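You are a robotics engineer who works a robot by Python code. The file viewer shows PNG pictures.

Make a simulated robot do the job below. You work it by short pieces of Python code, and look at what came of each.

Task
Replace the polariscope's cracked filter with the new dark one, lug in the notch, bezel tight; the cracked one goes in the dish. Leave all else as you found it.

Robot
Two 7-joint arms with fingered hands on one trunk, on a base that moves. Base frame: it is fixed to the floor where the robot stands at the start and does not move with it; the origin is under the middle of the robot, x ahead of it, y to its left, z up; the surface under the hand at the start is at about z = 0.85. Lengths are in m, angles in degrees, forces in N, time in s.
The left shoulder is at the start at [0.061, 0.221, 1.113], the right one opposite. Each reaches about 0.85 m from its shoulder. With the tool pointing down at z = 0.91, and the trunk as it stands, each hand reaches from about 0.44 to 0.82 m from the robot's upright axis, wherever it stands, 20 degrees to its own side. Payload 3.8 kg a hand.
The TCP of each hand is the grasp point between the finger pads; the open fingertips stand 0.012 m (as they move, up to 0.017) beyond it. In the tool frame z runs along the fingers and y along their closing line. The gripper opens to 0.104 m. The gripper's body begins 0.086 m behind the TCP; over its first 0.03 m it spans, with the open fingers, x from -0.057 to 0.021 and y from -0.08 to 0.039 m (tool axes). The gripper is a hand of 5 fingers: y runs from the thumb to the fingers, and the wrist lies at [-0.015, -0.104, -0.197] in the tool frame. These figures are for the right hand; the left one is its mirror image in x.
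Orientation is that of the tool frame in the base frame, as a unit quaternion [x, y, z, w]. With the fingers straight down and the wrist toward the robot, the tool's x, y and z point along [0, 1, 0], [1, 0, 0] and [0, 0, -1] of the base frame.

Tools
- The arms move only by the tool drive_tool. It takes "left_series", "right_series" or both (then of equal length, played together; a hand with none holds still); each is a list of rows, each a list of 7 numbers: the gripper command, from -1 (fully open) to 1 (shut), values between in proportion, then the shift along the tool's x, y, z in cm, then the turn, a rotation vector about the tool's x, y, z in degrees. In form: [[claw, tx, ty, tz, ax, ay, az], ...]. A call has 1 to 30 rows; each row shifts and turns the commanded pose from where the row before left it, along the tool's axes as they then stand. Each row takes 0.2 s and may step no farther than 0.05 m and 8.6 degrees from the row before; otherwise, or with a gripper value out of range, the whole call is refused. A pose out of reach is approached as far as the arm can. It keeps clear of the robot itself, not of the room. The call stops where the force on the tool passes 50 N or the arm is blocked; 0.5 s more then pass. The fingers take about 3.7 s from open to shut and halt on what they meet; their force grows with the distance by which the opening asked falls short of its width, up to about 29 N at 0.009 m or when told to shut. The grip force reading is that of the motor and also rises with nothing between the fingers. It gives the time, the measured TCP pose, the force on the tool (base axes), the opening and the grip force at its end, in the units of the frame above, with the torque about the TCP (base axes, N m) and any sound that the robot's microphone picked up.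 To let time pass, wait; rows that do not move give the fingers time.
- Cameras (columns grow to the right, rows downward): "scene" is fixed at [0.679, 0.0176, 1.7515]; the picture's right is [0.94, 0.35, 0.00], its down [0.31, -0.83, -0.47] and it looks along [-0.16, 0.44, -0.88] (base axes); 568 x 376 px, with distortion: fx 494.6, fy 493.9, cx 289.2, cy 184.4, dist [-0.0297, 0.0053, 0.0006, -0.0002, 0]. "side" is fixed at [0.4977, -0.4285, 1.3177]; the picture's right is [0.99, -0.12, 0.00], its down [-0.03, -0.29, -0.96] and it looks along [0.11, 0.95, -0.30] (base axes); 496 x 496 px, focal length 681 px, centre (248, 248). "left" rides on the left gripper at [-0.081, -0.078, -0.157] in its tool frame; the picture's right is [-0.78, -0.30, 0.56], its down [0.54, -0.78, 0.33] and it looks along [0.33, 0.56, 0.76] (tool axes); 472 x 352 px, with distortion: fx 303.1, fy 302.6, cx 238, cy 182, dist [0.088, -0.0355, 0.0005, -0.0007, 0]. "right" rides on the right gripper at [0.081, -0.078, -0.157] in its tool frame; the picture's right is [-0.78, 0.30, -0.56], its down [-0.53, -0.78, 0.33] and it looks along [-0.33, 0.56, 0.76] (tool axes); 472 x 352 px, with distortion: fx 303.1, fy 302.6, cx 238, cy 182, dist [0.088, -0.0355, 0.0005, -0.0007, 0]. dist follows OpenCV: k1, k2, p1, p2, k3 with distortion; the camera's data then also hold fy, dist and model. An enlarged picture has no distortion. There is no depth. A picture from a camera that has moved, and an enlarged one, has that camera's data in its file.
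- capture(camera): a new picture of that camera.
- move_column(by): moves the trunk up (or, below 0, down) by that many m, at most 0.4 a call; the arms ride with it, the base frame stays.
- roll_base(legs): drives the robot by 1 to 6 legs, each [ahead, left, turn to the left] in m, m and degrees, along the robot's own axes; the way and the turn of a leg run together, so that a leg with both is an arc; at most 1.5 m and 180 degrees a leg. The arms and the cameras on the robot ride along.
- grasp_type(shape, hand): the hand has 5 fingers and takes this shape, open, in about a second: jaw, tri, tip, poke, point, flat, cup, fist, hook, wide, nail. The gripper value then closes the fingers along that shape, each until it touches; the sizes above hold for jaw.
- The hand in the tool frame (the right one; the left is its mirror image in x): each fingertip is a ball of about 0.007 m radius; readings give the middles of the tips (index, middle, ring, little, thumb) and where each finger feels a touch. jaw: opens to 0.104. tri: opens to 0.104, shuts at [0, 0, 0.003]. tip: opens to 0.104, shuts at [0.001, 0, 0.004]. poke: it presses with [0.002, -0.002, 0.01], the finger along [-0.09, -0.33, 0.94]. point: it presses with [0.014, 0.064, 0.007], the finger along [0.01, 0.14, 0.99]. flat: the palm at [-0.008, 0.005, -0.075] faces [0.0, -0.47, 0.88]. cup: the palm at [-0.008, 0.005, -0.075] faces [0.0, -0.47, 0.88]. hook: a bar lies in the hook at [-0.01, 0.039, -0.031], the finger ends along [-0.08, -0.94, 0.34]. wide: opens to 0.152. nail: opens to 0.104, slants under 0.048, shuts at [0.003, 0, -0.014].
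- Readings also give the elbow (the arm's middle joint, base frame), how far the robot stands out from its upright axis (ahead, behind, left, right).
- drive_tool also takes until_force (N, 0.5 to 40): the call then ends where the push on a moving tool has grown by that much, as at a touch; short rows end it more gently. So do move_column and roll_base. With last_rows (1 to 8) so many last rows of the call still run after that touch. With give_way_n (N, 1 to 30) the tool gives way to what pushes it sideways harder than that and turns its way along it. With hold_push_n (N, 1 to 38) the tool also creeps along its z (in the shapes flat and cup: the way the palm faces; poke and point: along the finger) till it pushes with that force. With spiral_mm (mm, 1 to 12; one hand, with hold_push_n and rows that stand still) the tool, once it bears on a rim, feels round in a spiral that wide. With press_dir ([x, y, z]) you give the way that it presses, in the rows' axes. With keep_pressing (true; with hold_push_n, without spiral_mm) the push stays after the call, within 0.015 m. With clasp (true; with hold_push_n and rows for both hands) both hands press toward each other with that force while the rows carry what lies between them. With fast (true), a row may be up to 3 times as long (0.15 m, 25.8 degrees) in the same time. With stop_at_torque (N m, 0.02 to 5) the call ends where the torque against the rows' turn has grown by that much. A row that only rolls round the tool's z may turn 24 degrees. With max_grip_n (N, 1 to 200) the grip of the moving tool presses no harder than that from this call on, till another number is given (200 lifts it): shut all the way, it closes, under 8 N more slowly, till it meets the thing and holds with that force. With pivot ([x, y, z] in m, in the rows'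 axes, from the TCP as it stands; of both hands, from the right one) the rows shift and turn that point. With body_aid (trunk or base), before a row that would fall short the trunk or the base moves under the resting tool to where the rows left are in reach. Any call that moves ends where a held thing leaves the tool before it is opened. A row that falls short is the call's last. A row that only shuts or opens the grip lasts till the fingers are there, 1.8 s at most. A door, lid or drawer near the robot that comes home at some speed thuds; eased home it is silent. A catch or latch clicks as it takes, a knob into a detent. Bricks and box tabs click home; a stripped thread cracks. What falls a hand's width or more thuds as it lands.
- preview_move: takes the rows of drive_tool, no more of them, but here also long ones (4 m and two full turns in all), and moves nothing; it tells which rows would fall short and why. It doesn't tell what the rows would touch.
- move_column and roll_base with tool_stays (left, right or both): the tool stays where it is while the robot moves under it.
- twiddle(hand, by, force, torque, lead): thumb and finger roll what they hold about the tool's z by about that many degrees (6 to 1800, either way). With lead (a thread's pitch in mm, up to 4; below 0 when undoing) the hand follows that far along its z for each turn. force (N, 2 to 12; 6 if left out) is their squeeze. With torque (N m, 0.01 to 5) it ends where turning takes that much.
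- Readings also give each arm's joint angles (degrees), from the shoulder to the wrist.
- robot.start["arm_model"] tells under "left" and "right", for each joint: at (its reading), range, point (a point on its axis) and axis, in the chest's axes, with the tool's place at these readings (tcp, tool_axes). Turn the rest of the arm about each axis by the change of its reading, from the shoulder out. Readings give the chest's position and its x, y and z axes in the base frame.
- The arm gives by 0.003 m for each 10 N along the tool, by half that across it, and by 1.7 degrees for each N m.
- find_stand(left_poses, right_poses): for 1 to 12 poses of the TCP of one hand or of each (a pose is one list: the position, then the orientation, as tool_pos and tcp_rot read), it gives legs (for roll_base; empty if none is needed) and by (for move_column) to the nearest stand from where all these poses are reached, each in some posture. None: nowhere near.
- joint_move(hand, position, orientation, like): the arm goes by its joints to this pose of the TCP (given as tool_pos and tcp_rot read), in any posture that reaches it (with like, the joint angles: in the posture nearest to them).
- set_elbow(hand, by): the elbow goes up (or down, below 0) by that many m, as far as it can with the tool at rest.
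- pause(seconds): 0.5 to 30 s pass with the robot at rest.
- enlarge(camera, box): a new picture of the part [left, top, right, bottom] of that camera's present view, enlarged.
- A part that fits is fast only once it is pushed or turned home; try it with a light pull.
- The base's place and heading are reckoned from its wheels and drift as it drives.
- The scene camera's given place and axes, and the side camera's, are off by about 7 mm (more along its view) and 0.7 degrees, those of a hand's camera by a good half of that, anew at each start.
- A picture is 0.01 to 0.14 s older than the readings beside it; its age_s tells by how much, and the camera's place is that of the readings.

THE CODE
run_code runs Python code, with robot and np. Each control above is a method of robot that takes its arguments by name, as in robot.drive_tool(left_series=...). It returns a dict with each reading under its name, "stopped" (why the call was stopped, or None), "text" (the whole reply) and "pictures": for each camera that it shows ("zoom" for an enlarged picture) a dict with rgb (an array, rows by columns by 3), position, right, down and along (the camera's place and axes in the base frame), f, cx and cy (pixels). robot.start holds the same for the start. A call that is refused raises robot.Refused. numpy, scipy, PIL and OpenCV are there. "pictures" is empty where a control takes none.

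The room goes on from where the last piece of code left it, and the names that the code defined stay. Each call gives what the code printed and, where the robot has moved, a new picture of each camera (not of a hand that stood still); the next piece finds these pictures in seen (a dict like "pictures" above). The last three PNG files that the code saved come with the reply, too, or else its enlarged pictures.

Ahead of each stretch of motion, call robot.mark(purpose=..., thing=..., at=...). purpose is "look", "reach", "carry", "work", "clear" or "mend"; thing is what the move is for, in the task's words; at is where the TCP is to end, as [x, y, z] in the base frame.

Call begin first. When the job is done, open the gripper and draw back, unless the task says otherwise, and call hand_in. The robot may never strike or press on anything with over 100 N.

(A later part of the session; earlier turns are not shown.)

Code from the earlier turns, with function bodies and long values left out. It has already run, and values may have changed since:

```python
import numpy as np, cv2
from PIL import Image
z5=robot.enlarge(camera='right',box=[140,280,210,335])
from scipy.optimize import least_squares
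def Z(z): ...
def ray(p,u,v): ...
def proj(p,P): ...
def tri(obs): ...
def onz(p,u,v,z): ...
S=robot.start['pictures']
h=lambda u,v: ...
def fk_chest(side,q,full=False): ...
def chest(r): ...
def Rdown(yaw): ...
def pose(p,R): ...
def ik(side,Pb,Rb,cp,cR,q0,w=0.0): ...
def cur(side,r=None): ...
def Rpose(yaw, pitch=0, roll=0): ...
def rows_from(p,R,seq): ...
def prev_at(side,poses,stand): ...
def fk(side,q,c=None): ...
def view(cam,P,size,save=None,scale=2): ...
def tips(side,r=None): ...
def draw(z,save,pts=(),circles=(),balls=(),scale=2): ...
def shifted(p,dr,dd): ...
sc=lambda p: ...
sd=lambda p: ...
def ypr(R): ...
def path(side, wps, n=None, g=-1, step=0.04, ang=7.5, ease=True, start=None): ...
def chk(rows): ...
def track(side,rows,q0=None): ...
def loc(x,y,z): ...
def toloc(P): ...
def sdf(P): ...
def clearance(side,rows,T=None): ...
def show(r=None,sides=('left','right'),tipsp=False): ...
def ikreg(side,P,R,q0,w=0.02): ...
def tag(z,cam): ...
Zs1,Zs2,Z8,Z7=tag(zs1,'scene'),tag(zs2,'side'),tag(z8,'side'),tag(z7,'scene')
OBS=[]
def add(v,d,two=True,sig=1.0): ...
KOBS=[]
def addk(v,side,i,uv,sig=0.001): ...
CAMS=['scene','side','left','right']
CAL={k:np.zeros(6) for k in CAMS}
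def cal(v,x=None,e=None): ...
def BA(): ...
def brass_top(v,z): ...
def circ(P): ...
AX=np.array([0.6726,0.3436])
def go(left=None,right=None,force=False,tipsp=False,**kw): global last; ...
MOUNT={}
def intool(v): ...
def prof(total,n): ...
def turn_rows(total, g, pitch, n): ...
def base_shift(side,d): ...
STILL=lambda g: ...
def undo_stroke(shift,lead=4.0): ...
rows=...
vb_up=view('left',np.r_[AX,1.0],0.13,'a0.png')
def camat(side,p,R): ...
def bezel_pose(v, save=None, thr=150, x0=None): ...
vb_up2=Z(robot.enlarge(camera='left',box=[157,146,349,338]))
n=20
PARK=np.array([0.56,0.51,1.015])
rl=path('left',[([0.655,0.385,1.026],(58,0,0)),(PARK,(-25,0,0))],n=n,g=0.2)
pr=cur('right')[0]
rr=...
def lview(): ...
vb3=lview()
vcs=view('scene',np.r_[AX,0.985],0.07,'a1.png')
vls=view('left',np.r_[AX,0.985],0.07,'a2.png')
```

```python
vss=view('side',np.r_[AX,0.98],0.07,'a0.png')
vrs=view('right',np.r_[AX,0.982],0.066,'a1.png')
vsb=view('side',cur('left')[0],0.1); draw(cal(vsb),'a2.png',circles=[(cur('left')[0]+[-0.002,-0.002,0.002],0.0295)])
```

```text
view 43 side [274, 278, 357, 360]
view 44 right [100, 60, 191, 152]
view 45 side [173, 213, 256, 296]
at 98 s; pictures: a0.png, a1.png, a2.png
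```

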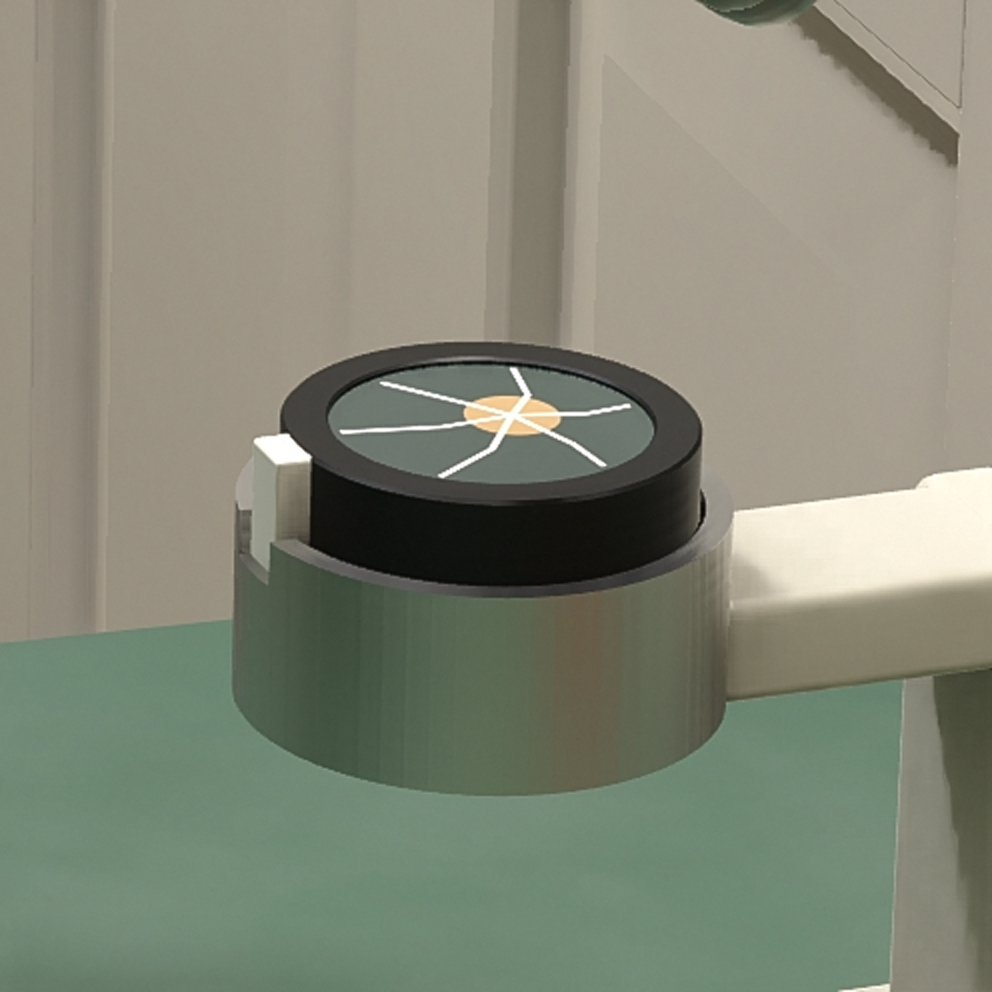

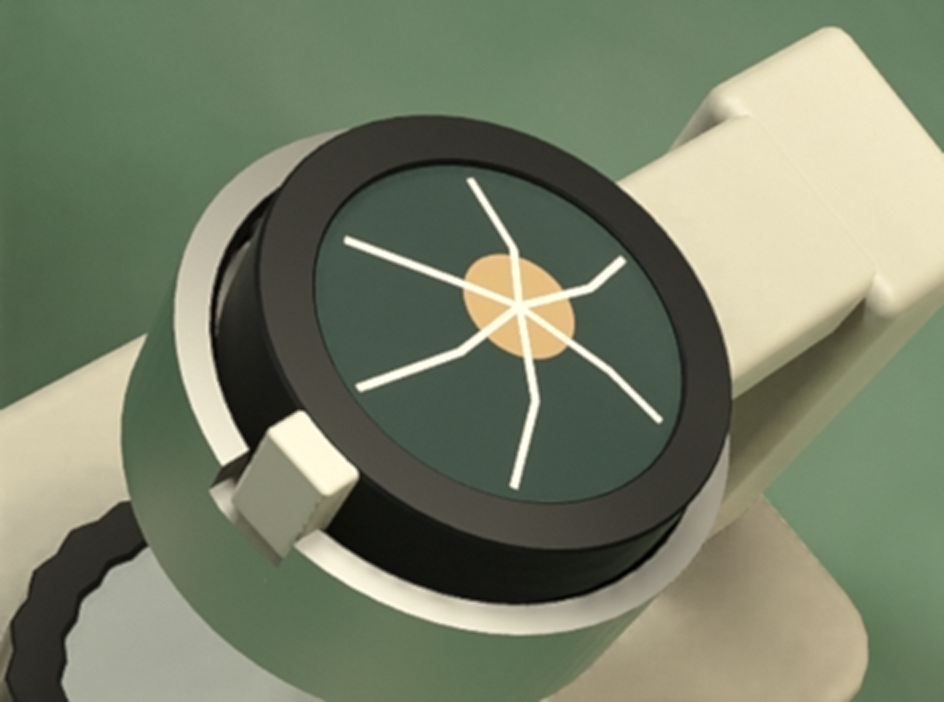

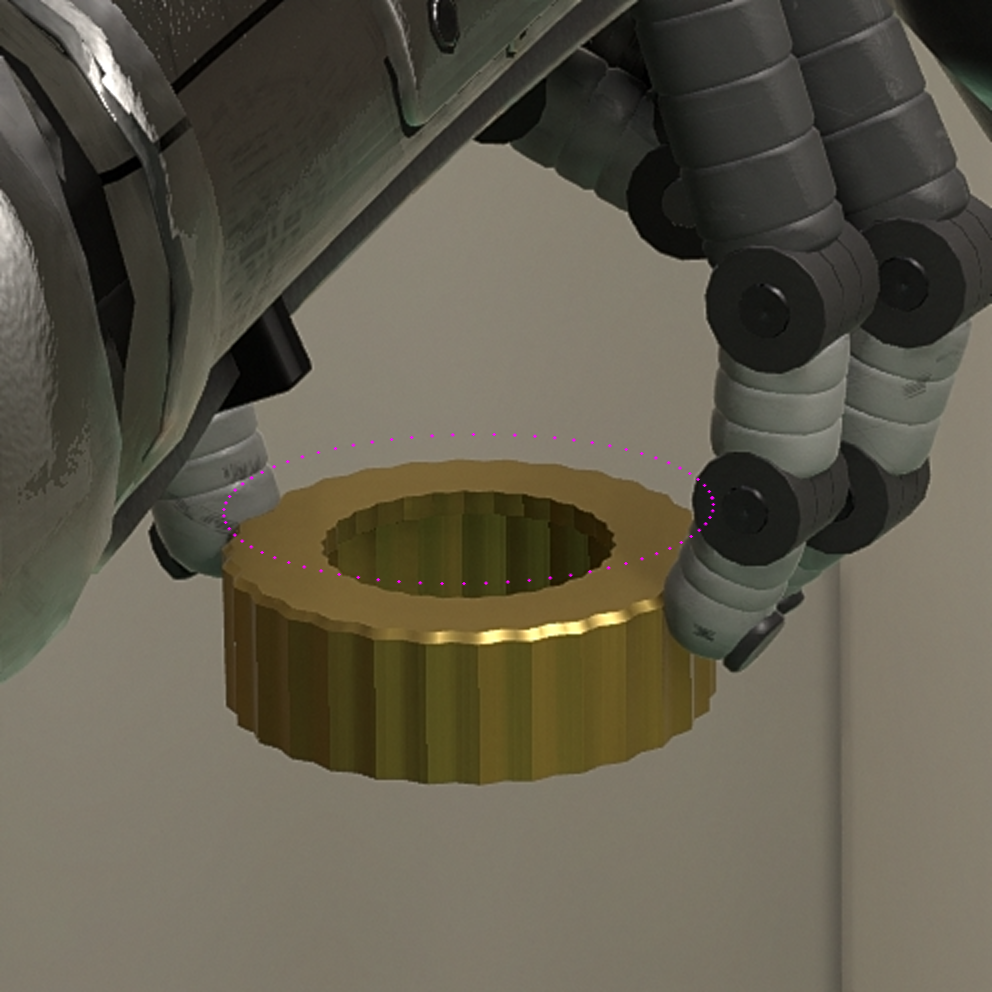

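```python
add(vcs,dict(c0=(546,326.5),tA=(486,232),tB=(592,253),tC=(638,349),tE=(438,398),g1=(343,283),g2=(338,328)))
add(vss,dict(c0=(513,415),tA=(380,383),tB=(513,368),tC=(630,406),tD=(605,465),tE=(441,477),g1=(254,438),g2=(275,464),n1=(238,509),n2=(270,541),n1b=(238,553),n2b=(268,586)))
add(vrs,dict(c0=(519,306),tA=(345,240),tB=(470,179),tC=(624,259),tD=(661,421),tE=(514,488),g1=(267,430),g2=(326,498),n1=(209,491),n2=(283,558),n2b=(275,567)))
add(vls,dict(c0=(447,207),tA=(474,357),tB=(317,348),tC=(317,197),tD=(500,28),tE=(679,46),g1=(764,226),g2=(806,136),n1=(806,331),n2=(859,221),n1b=(830,381),n2b=(885,276)))
import inspect
def BA(se=0.001):
    names=sorted(set(o[1] for o in OBS)); X0=[]
    for n in names: X0.append(tri([(cal(o[0]),*o[2]) for o in OBS if o[1]==n])[0])
    hv=sorted(set((o[0]['cam'],tuple(o[0]['position'])) for o in OBS+KOBS if o[0]['cam'] in('left','right')))
    def un(x):
        C={k:x[6*i:6*i+6] for i,k in enumerate(CAMS)}; P=dict(zip(names,x[24:24+3*len(names)].reshape(-1,3))); E=dict(zip(hv,x[24+3*len(names):].reshape(-1,6))); return C,P,E
    def f(x):
        C,P,E=un(x); r=[]; cache={}
        def cv(v):
            if id(v) not in cache: cache[id(v)]=cal(v,C[v['cam']]+E.get((v['cam'],tuple(v['position'])),0))
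            return cache[id(v)]
        for v,k,uv,s in OBS: r+=list((proj(cv(v),P[k])[0]-uv)/s)
        for v,X,uv,s in KOBS:
            q=cv(v); d=(X-q['position'])@q['along']; r+=list((proj(q,X)[0]-uv)*d/q['f']/s)
        for k in CAMS:
            s=1 if k in('scene','side') else 0.55
            r+=list(C[k][:3]/(np.array([0.004,0.004,0.007])*s))+list(C[k][3:]/(np.radians(0.45)*s))
        for k in hv: r+=list(E[k][:3]/se)+list(E[k][3:]/np.radians(0.15))
        return np.array(r)
    x0=np.r_[np.concatenate([CAL[k] for k in CAMS]),np.ravel(X0),np.zeros(6*len(hv))]
    r=least_squares(f,x0,x_scale=0.001); C,P,E=un(r.x); CAL.update(C)
    print('cost',r.cost,len(r.fun),'max',np.abs(r.fun).max())
    for k in CAMS: print(k,(C[k][:3]*1000).round(1),np.degrees(C[k][3:]).round(2))
    return P
PTS=BA()
for k in ('c0','g1','g2','n1','n2','n1b','n2b','L1'): print(k,PTS[k])
print([brass_top(v,0.994) for v in (Z7,)])
zf=PTS['c0'][2]+0.0004; zn=(PTS['n1'][2]+PTS['n2'][2])/2
print('filter top scene',circ(np.array([onz(cal(vcs),*h(u,v),zf)[:2] for u,v in [(525,185),(682,340),(368,330),(412,226),(640,238),(410,430)]])))
print('filter top side',circ(np.array([onz(cal(vss),*h(u,v),zf)[:2] for u,v in [(280,418),(702,428),(490,341),(492,503)]])))
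print('neck side',circ(np.array([onz(cal(vss),*h(u,v),zn)[:2] for u,v in [(234,496),(734,508),(490,597),(350,579),(640,579)]])))
print('neck scene',circ(np.array([onz(cal(vcs),*h(u,v),zn)[:2] for u,v in [(510,180),(700,360),(326,350),(380,228),(672,462),(365,452)]])))
for a,b in (('g1','g2'),('n1','n2')):
    m=(PTS[a]+PTS[b])/2; d=m[:2]-AX; print(a,np.linalg.norm(PTS[a]-PTS[b]),np.linalg.norm(d),np.degrees(np.arctan2(d[1],d[0]))%360)
Z5=tag(z5,'right')
for zz in (0.868,0.872,0.876):
    c5=circ(np.array([onz(cal(Z5),u,v,zz)[:2] for u,v in [(222,58),(314,160),(210,283),(119,178),(150,95),(285,243)]])); lg=onz(cal(Z5),318,196,zz)[:2]-c5[:2]
    print(zz,c5,np.linalg.norm(lg),np.degrees(np.arctan2(lg[1],lg[0])))
```

```text
cost 107.65517558498095 280 max 6.0526119865113515
scene [1.  3.3 6.7] [-0.15  0.54  0.06]
side [-1.6 -1.5 -0.3] [0.02 0.22 0.07]
left [-2.5 -1.7 -2.3] [-0.06 -0.11 -0.05]
right [-0.4 -2.3  3.3] [ 0.11 -0.    0.13]
c0 [0.6753 0.3453 0.9906]
g1 [0.6474 0.3419 0.9907]
g2 [0.6486 0.3351 0.9908]
n1 [0.6458 0.3429 0.9819]
n2 [0.6476 0.3346 0.9823]
n1b [0.6462 0.3433 0.9773]
n2b [0.6478 0.335  0.9774]
L1 [0.6359 0.3074 0.8811]
[[array([0.6725, 0.3434, 0.0179]), array([0.6724, 0.3437, 0.0284])]]
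filter top scene [0.6731 0.3432 0.0218]
filter top side [0.6726 0.3432 0.0219]
neck side [0.6721 0.3441 0.0261]
neck scene [0.6726 0.3434 0.026 ]
g1 0.006950701436924616 0.025115551289919547 191.72242676429937
n1 0.00845792814720595 0.026338976424027112 190.5860608099508
0.868 [ 0.5727 -0.0519  0.0217] 0.023650296622478747 -81.87399094279384
0.872 [ 0.572  -0.0504  0.0215] 0.023426187606086554 -81.8739294530559
0.876 [ 0.5713 -0.0489  0.0213] 0.02320207835522429 -81.87386853597506
at 98 s; pictures: none, as the robot has not moved
```

```python
AX=np.array([0.6726,0.3435])
GF=np.r_[AX,0.9915]
robot.mark(purpose='reach',thing="cracked filter",at=[float(x) for x in GF])
last=robot.grasp_type(shape='tri',hand='right'); show(tipsp=True)
n=10
pl=cur('left')[0]
rl=path('left',[([0.56,0.505,0.879],(-25,0,0))],n=n,g=0.2)
rr=path('right',[(GF+[-0.003,-0.025,0.032],(39,0,0)),(GF+[0,0,0.02],(42,0,0))],n=n,g=list(np.linspace(-0.93,-0.25,n)),step=0.02)
print(chk(rl),chk(rr)); print(clearance('right',rr))
robot.mark(purpose='carry',thing="bezel, to the table (the right hand reaches for the cracked filter)",at=[0.56,0.505,0.87])
go(left=rl,right=rr,tipsp=True)
v=view('side',cur('left')[0],0.1); draw(cal(v),'a2.png',circles=[(np.r_[cur('left')[0][:2]+[-0.002,-0.002],0.85],0.03)])
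v=view('side',np.r_[AX,0.995],0.1); draw(cal(v),'a0.png',balls=tips('right'))
vr1=view('right',np.r_[AX,0.99],0.11); draw(cal(vr1),'a1.png',pts=[PTS[k] for k in ('c0','g1','g2')],balls=tips('right')[[0,1,4]])
```

```text
t 98.4 stopped: None
left [0.5593 0.5094 1.0151] [-24.7  -0.3   0. ] F [-0.9, 0.3, -1.0] M [-0.01, 0.02, -0.01] gap 0.0501 grip 15.3 q [114.4, 68.0, -89.9, 108.2, 93.0, -64.7, 10.3]
  tips [[-0.0091, 0.0317, 0.0039], [0.0079, 0.0301, 0.0041], [0.0248, -0.004, -0.0659], [0.0372, -0.0046, -0.0705], [-0.0009, -0.0356, 0.0034]]
right [0.6555 0.2367 1.0137] [28.  -2.2 -0.8] F [-1.0, -0.1, 0.0] M [-0.01, 0.02, -0.02] gap 0.0998 grip 0.1 q [114.2, 34.3, -91.5, 90.9, -100.3, 68.6, -141.2]
  tips [[0.0092, 0.0602, 0.0018], [-0.0076, 0.0598, 0.0043], [-0.0253, -0.0074, -0.0526], [-0.0369, -0.0087, -0.0552], [0.0096, -0.052, 0.0039]]
   left_touch : [[-0.0074, 0.0277, 0.0044], [0.0068, 0.0266, 0.0031], None, None, [-0.0015, -0.0313, 0.0039]]
(10, np.float64(1.66), np.float64(0.05)) (10, np.float64(1.33), np.float64(1.78))
[[ 36.  30.  24.  21.  21.  21.  23.  24.  24.  19.]
 [108. 108. 108. 109. 109. 109. 109. 107. 103.  99.]
 [ 67.  61.  54.  50.  45.  42.  42.  39.  33.  30.]
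 [ 60.  54.  48.  44.  43.  41.  41.  38.  33.  31.]
 [114. 115. 116. 117. 118. 119. 119. 116. 111. 107.]]
t 100.9 stopped: None
left [0.5605 0.5063 0.8804] [-25.2  -0.1  -0.1] F [0.5, 0.5, -2.1] M [0.01, 0.0, -0.02] gap 0.0501 grip 15.3 q [99.6, 69.2, -95.1, 110.8, 80.1, -48.3, 12.8]
  tips [[-0.0091, 0.0317, 0.0039], [0.0079, 0.0301, 0.0041], [0.0248, -0.004, -0.0659], [0.0372, -0.0046, -0.0705], [-0.0011, -0.0365, 0.003]]
right [0.6747 0.3436 1.0108] [42.1 -0.2 -0.2] F [0.0, 0.8, 0.4] M [0.01, 0.0, 0.04] gap 0.0625 grip 0.1 q [110.2, 16.7, -88.3, 71.6, -96.1, 62.9, -157.1]
  tips [[0.0077, 0.0384, 0.0045], [-0.0088, 0.038, 0.005], [-0.0252, -0.007, -0.0554], [-0.0357, -0.0072, -0.062], [-0.0001, -0.0355, 0.0038]]
   left_touch : [[-0.0082, 0.0284, 0.0034], [0.0069, 0.0258, 0.0044], None, None, [-0.0002, -0.0312, 0.0032]]
   left joints allow a turn about the tool's z of : [170.0, -160.0]
   right joints allow a turn about the tool's z of : [90.0, -10.0]
view 46 side [176, 300, 259, 382]
view 47 side [275, 266, 357, 349]
view 48 right [137, 163, 299, 325]
at 101 s; pictures: scene, right, left, side, a2.png, a0.png, a1.png
```

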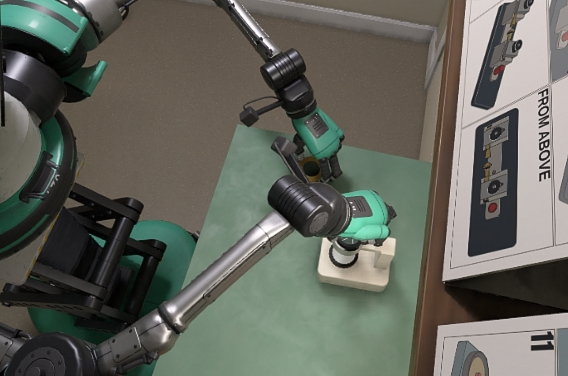

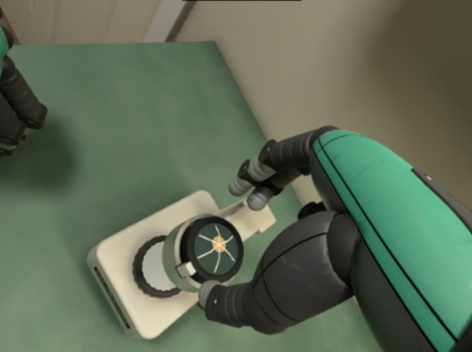

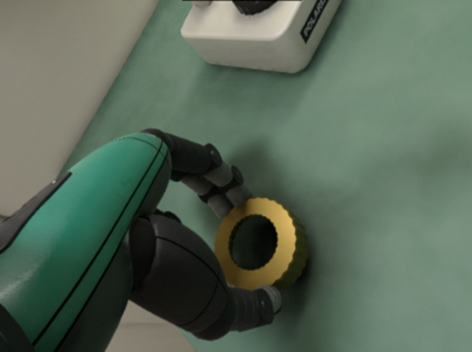

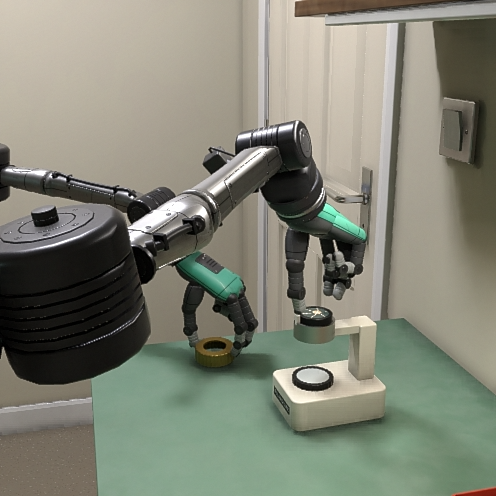

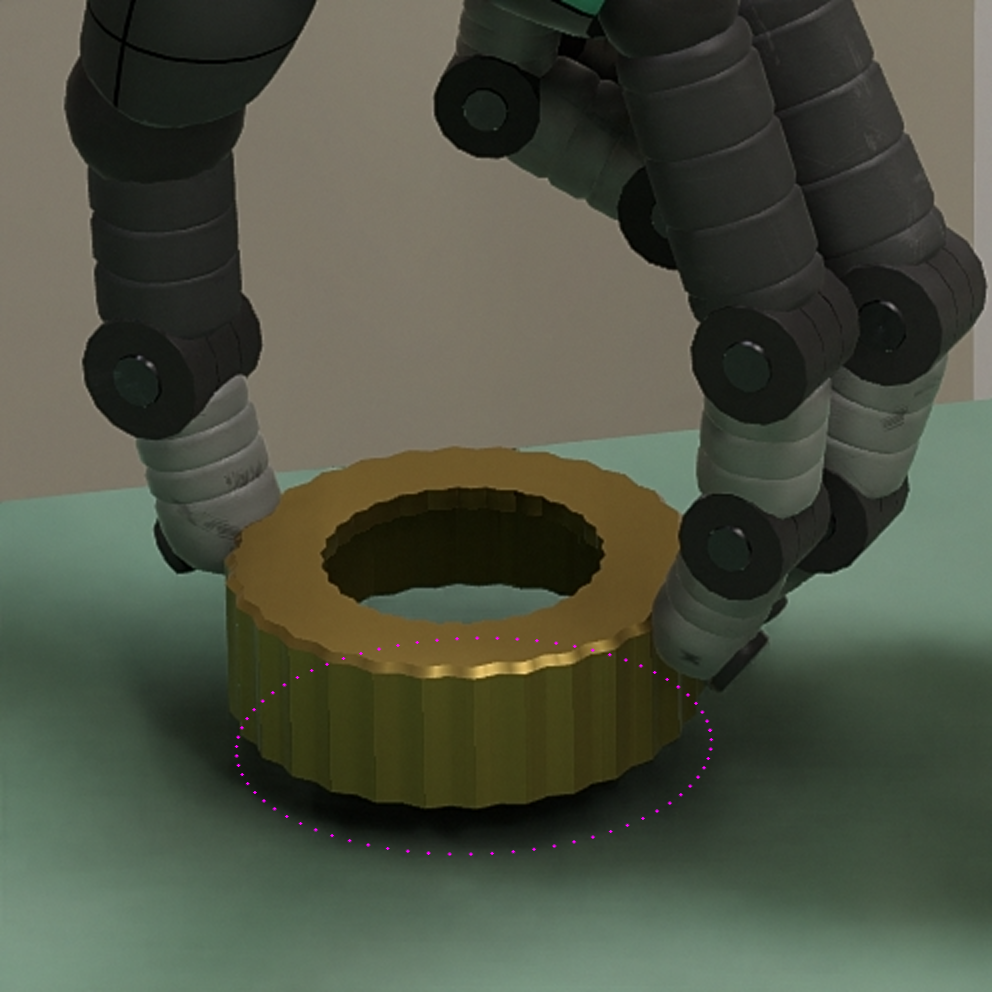

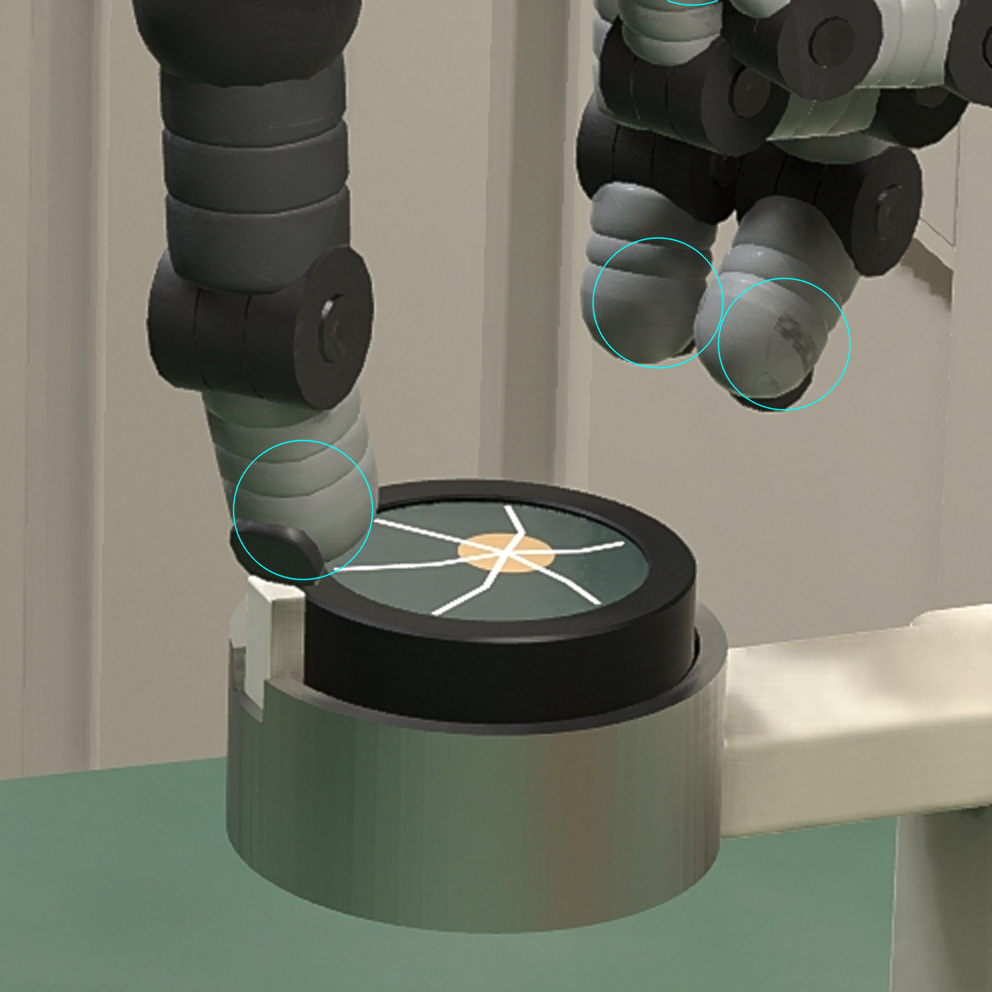

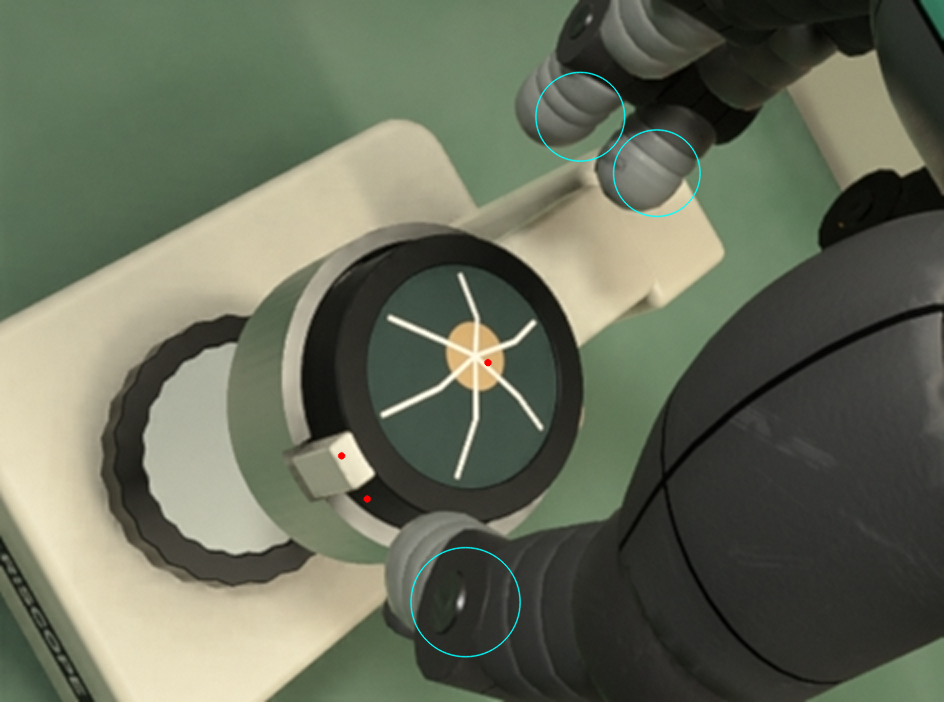

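```python
robot.mark(purpose='carry',thing="bezel, to the table",at=[0.56,0.505,0.87])
def toolpose(v,obs,R,P=None):
    # tool position from known points, given the tool's orientation
    q=intool(v); P=P or PTS
    f=lambda x:np.concatenate([proj(q,R.T@(P[k]-x))[0]-np.array(h(*uv)) for k,uv in obs.items()])
    r=least_squares(f,v['tp'],x_scale=0.001); return r.x,np.abs(r.fun).max()
o=dict(c0=(475.5,356),tA=(388,317),tB=(460,273),tC=(535,321),tD=(543,430),tE=(457,479),g1=(329,441),g2=(355,488),n1=(283,455))
print(toolpose(vr1,o,Rdown(42)))
q=intool(vr1); print((proj(q,np.array(last['right_fingertips'])[[0,1,4]])+0.25)*2)
print(onz(q,*h(475.5,356),0.0205)+Rdown(42).T@(np.r_[0.6728,0.3432,0.9906]-PTS['c0']))
rows=[[0.2,0,0,d,0,0,0] for d in (0.3,0.25,0.15,0.15,0.1,0.1,0.1,0.1,0.1)]
go(left=rows,until_force=2.5)
v=view('side',cur('left')[0],0.1); draw(cal(v),'a2.png',circles=[(np.r_[cur('left')[0][:2]+[-0.002,-0.002],0.85],0.03)])
```

```text
(array([0.6741, 0.3422, 1.0112]), np.float64(3.405244086919083))
[[570.1411 116.5488]
 [646.9662 173.379 ]
 [452.4964 605.0706]]
[ 0.0015 -0.0005  0.0205]
t 102.7 stopped: stopped in row 7 (left hand): the force on the tool changed by as much as was asked; the commanded pose now lies on the row's line, as far along as the tool got
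left [0.5609 0.5053 0.8702] [-25.2  -0.1  -0.1] F [0.1, 0.0, -0.2] M [0.0, -0.04, -0.02] gap 0.0499 grip 14.5 q [100.4, 69.0, -97.6, 110.5, 79.7, -46.6, 13.0]
   left_touch : [[-0.0082, 0.0273, 0.0034], [0.0068, 0.0252, 0.004], None, None, [-0.0001, -0.0312, 0.0023]]
   left joints allow a turn about the tool's z of : [170.0, -160.0]
   stopped in row 7 (left hand) : the force on the tool changed by as much as was asked; the commanded pose now lies on the row's line, as far along as the tool got
view 49 side [177, 306, 259, 389]
at 103 s; pictures: scene, left, side, a2.png
```

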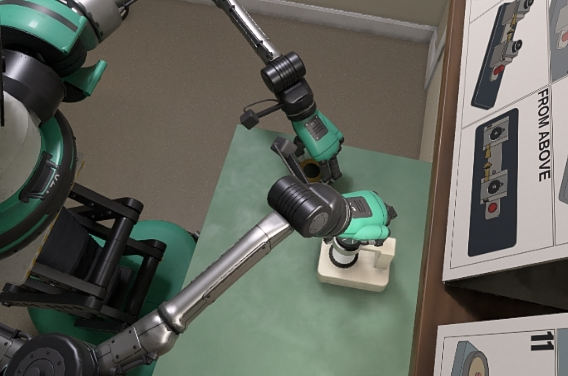

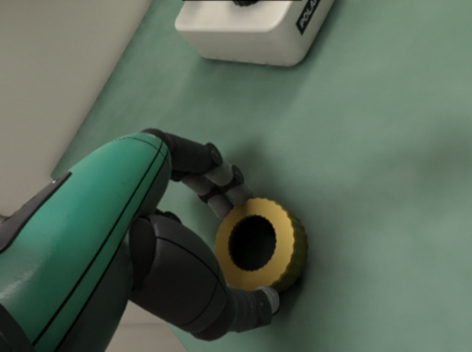

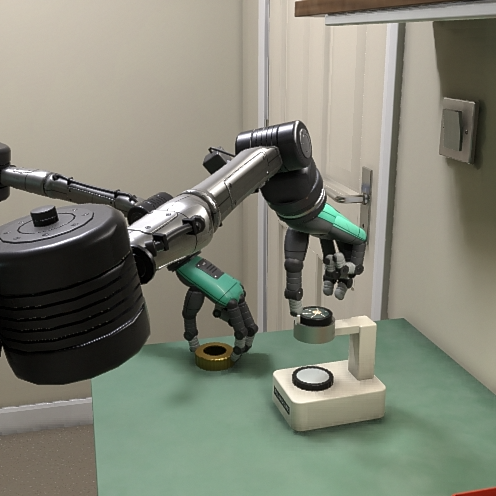

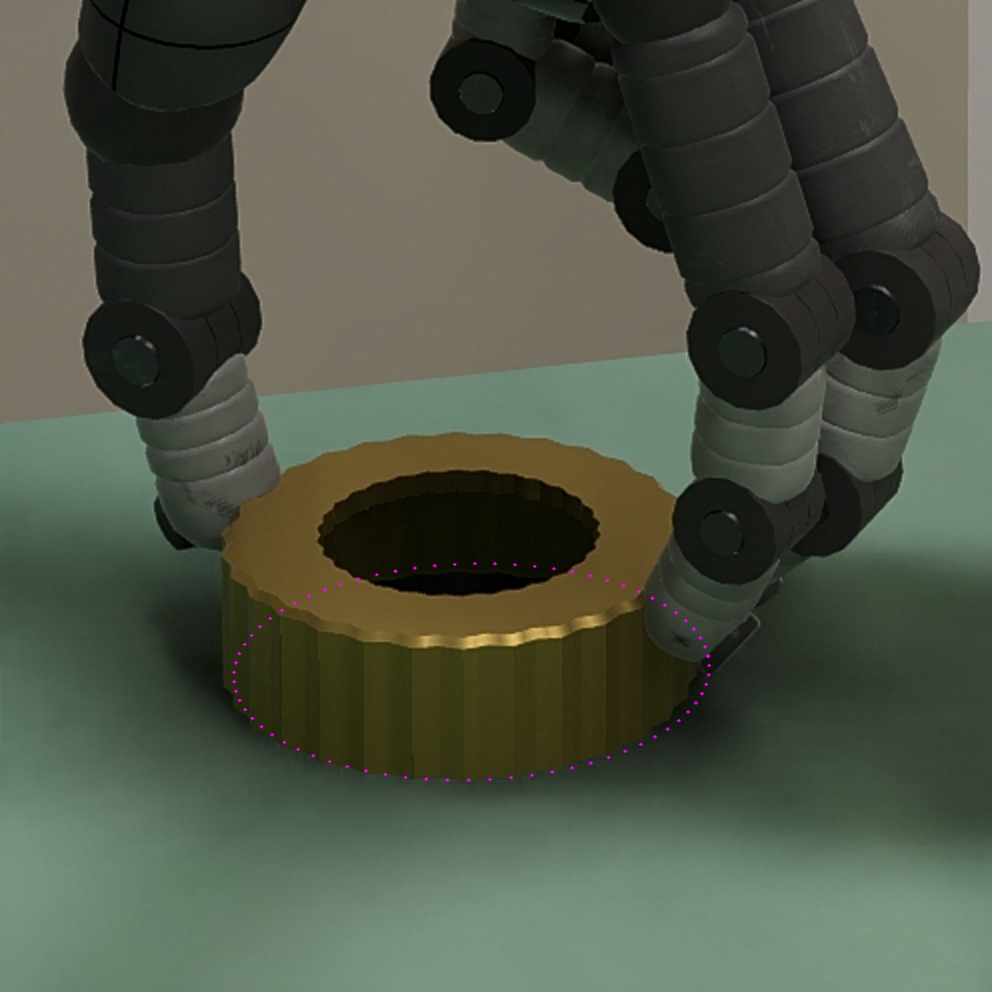

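```python
robot.mark(purpose='reach',thing="cracked filter",at=[float(x) for x in GF])
rr=[[g,0.0,-0.015,d,0,0,0] for g,d in zip((-0.22,-0.18,-0.14,-0.1,-0.06,-0.06),(0.3,0.45,0.45,0.4,0.25,0.12))]
rl=[[-0.35,0,0,0,0,0,0]]*6
go(left=rl,right=rr,tipsp=True)
v=view('side',np.r_[AX,0.985],0.1); draw(cal(v),'a0.png',balls=tips('right'))
vr2=view('right',np.r_[AX,0.99],0.11,'a1.png')
```

```text
t 104.4 stopped: None
left [0.5586 0.5049 0.8715] [-25.2  -0.1  -0.1] F [0.3, 0.5, -0.5] M [0.03, -0.03, 0.02] gap 0.0711 grip 0.0 q [100.3, 69.1, -97.6, 110.6, 79.5, -46.6, 13.1]
  tips [[-0.0084, 0.0419, 0.0043], [0.0085, 0.0423, 0.0039], [0.0253, -0.0064, -0.0573], [0.036, -0.0071, -0.0631], [-0.0005, -0.0422, 0.0031]]
right [0.6724 0.343  0.992 ] [41.9 -0.2 -0.2] F [0.8, 0.6, 0.1] M [0.02, -0.02, -0.01] gap 0.0553 grip 0.1 q [108.6, 17.4, -89.4, 73.1, -97.6, 61.0, -155.8]
  tips [[0.0088, 0.0335, 0.0038], [-0.0084, 0.0354, 0.0047], [-0.0245, -0.0072, -0.0548], [-0.0357, -0.0076, -0.0613], [0.0004, -0.0352, 0.0032]]
   left joints allow a turn about the tool's z of : [170.0, -160.0]
   right joints allow a turn about the tool's z of : [90.0, -10.0]
view 50 side [274, 274, 357, 357]
view 51 right [148, 149, 322, 324]
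at 104 s; pictures: scene, right, left, side, a0.png, a1.png
```

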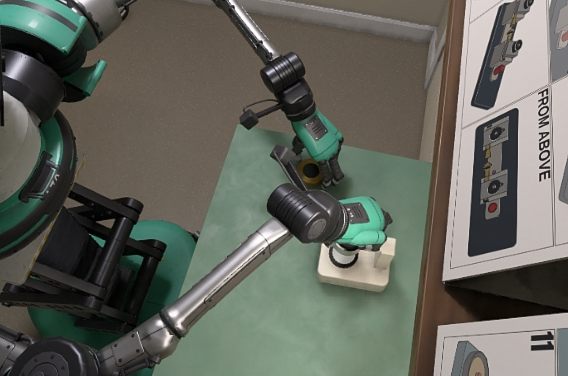

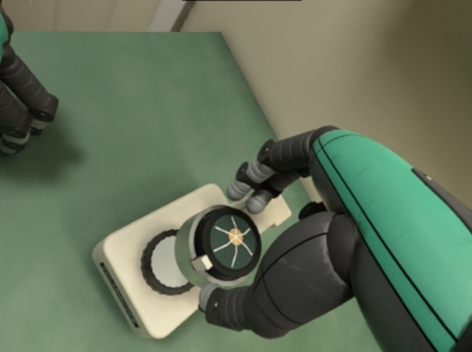

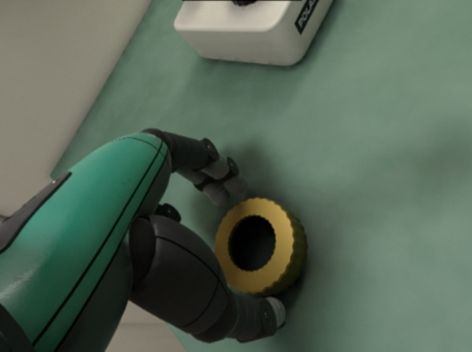

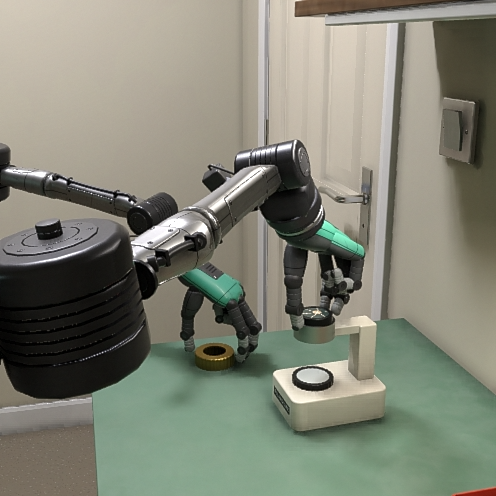

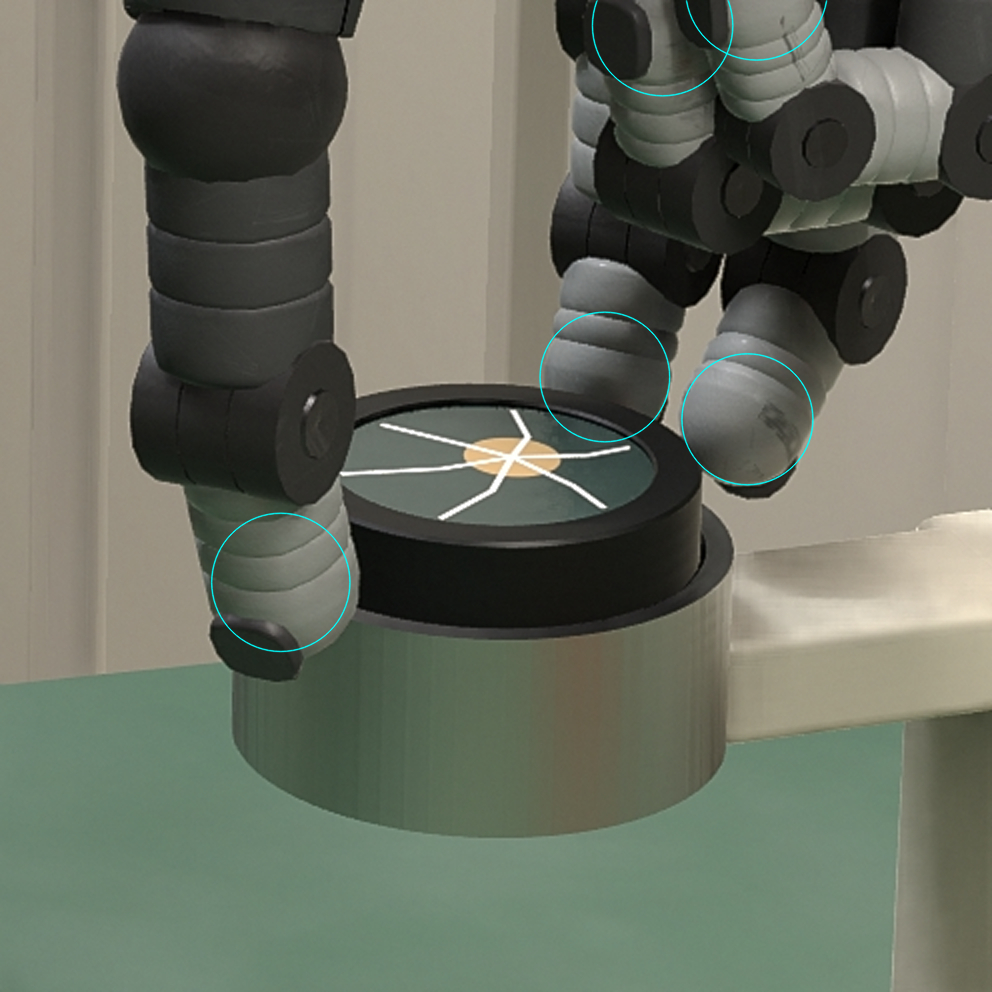

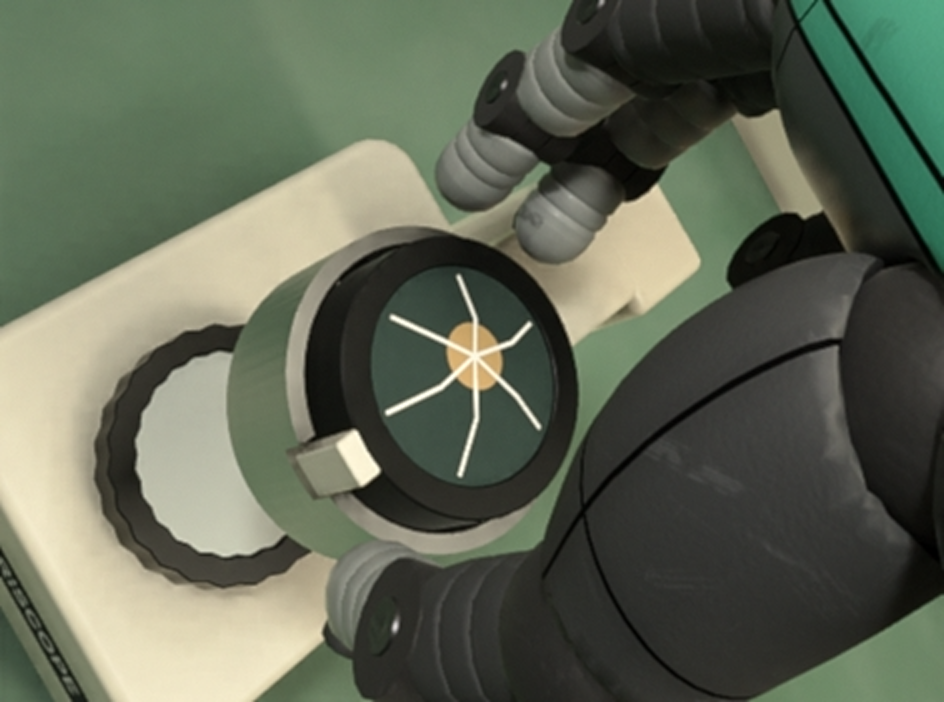

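```python
go(right=[[0.45,0,0,0.03,0,0,0],STILL(0.45),STILL(0.45),STILL(0.45),STILL(0.45)],max_grip_n=8,tipsp=True)
v=view('side',np.r_[AX,0.985],0.1); draw(cal(v),'a0.png',balls=tips('right'))
vr3=view('right',np.r_[AX,0.99],0.11,'a1.png')
tc=last.get('right_touch')
if tc and tc[4] is not None and (tc[0] is not None or tc[1] is not None) and last['right_finger_force']>5:
    robot.mark(purpose='carry',thing="cracked filter, to the dish",at=[0.82,0.07,0.865])
    go(right=[[0.45,0,0,-d,0,0,0] for d in (0.15,0.3,0.45,0.5,0.5)],until_force=4,tipsp=True)
    v=view('side',np.r_[AX,0.985],0.1,'a0.png'); vs_empty=v
    vr4=view('right',np.r_[AX,0.995],0.11,'a2.png')
```

```text
t 106.0 stopped: None
right [0.6734 0.3437 0.9934] [41.9 -0.1 -0.2] F [0.0, -0.4, 1.7] M [0.03, -0.07, 0.01] gap 0.0393 grip 8.2 q [108.6, 17.4, -89.4, 73.1, -97.7, 61.0, -155.8]
  tips [[0.0076, 0.026, 0.0037], [-0.0094, 0.0272, 0.0043], [-0.0254, -0.0072, -0.0623], [-0.0358, -0.0068, -0.0687], [-0.0004, -0.0269, 0.0028]]
   left_mean force : [-0.3, -0.03, 0.12]
   right_mean force : [0.34, 0.0, 1.81]
   right_touch : [[0.0069, 0.0207, 0.0044], [-0.0065, 0.0253, 0.0097], None, None, [0.0003, -0.0215, 0.0028]]
   right joints allow a turn about the tool's z of : [90.0, -10.0]
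view 52 side [274, 274, 357, 357]
view 53 right [147, 152, 321, 325]
t 107.6 stopped: None
right [0.674  0.3432 1.0102] [41.9 -0.2 -0.2] F [-0.3, 0.0, 0.3] M [-0.02, -0.02, 0.0] gap 0.0386 grip 8.0 q [110.0, 16.9, -88.3, 72.0, -96.3, 62.8, -156.9]
  tips [[0.0076, 0.026, 0.0037], [-0.0093, 0.0253, 0.0039], [-0.0249, -0.0053, -0.0652], [-0.0365, -0.0053, -0.0708], [-0.0004, -0.0269, 0.0028]]
   right_touch : [[0.0071, 0.0211, 0.0038], [-0.0067, 0.0211, 0.004], None, None, [0.0001, -0.0219, 0.0033]]
   right joints allow a turn about the tool's z of : [90.0, -10.0]
view 54 side [274, 274, 357, 357]
view 55 right [139, 158, 304, 322]
at 108 s; pictures: scene, right, side, a1.png, a0.png, a2.png
```

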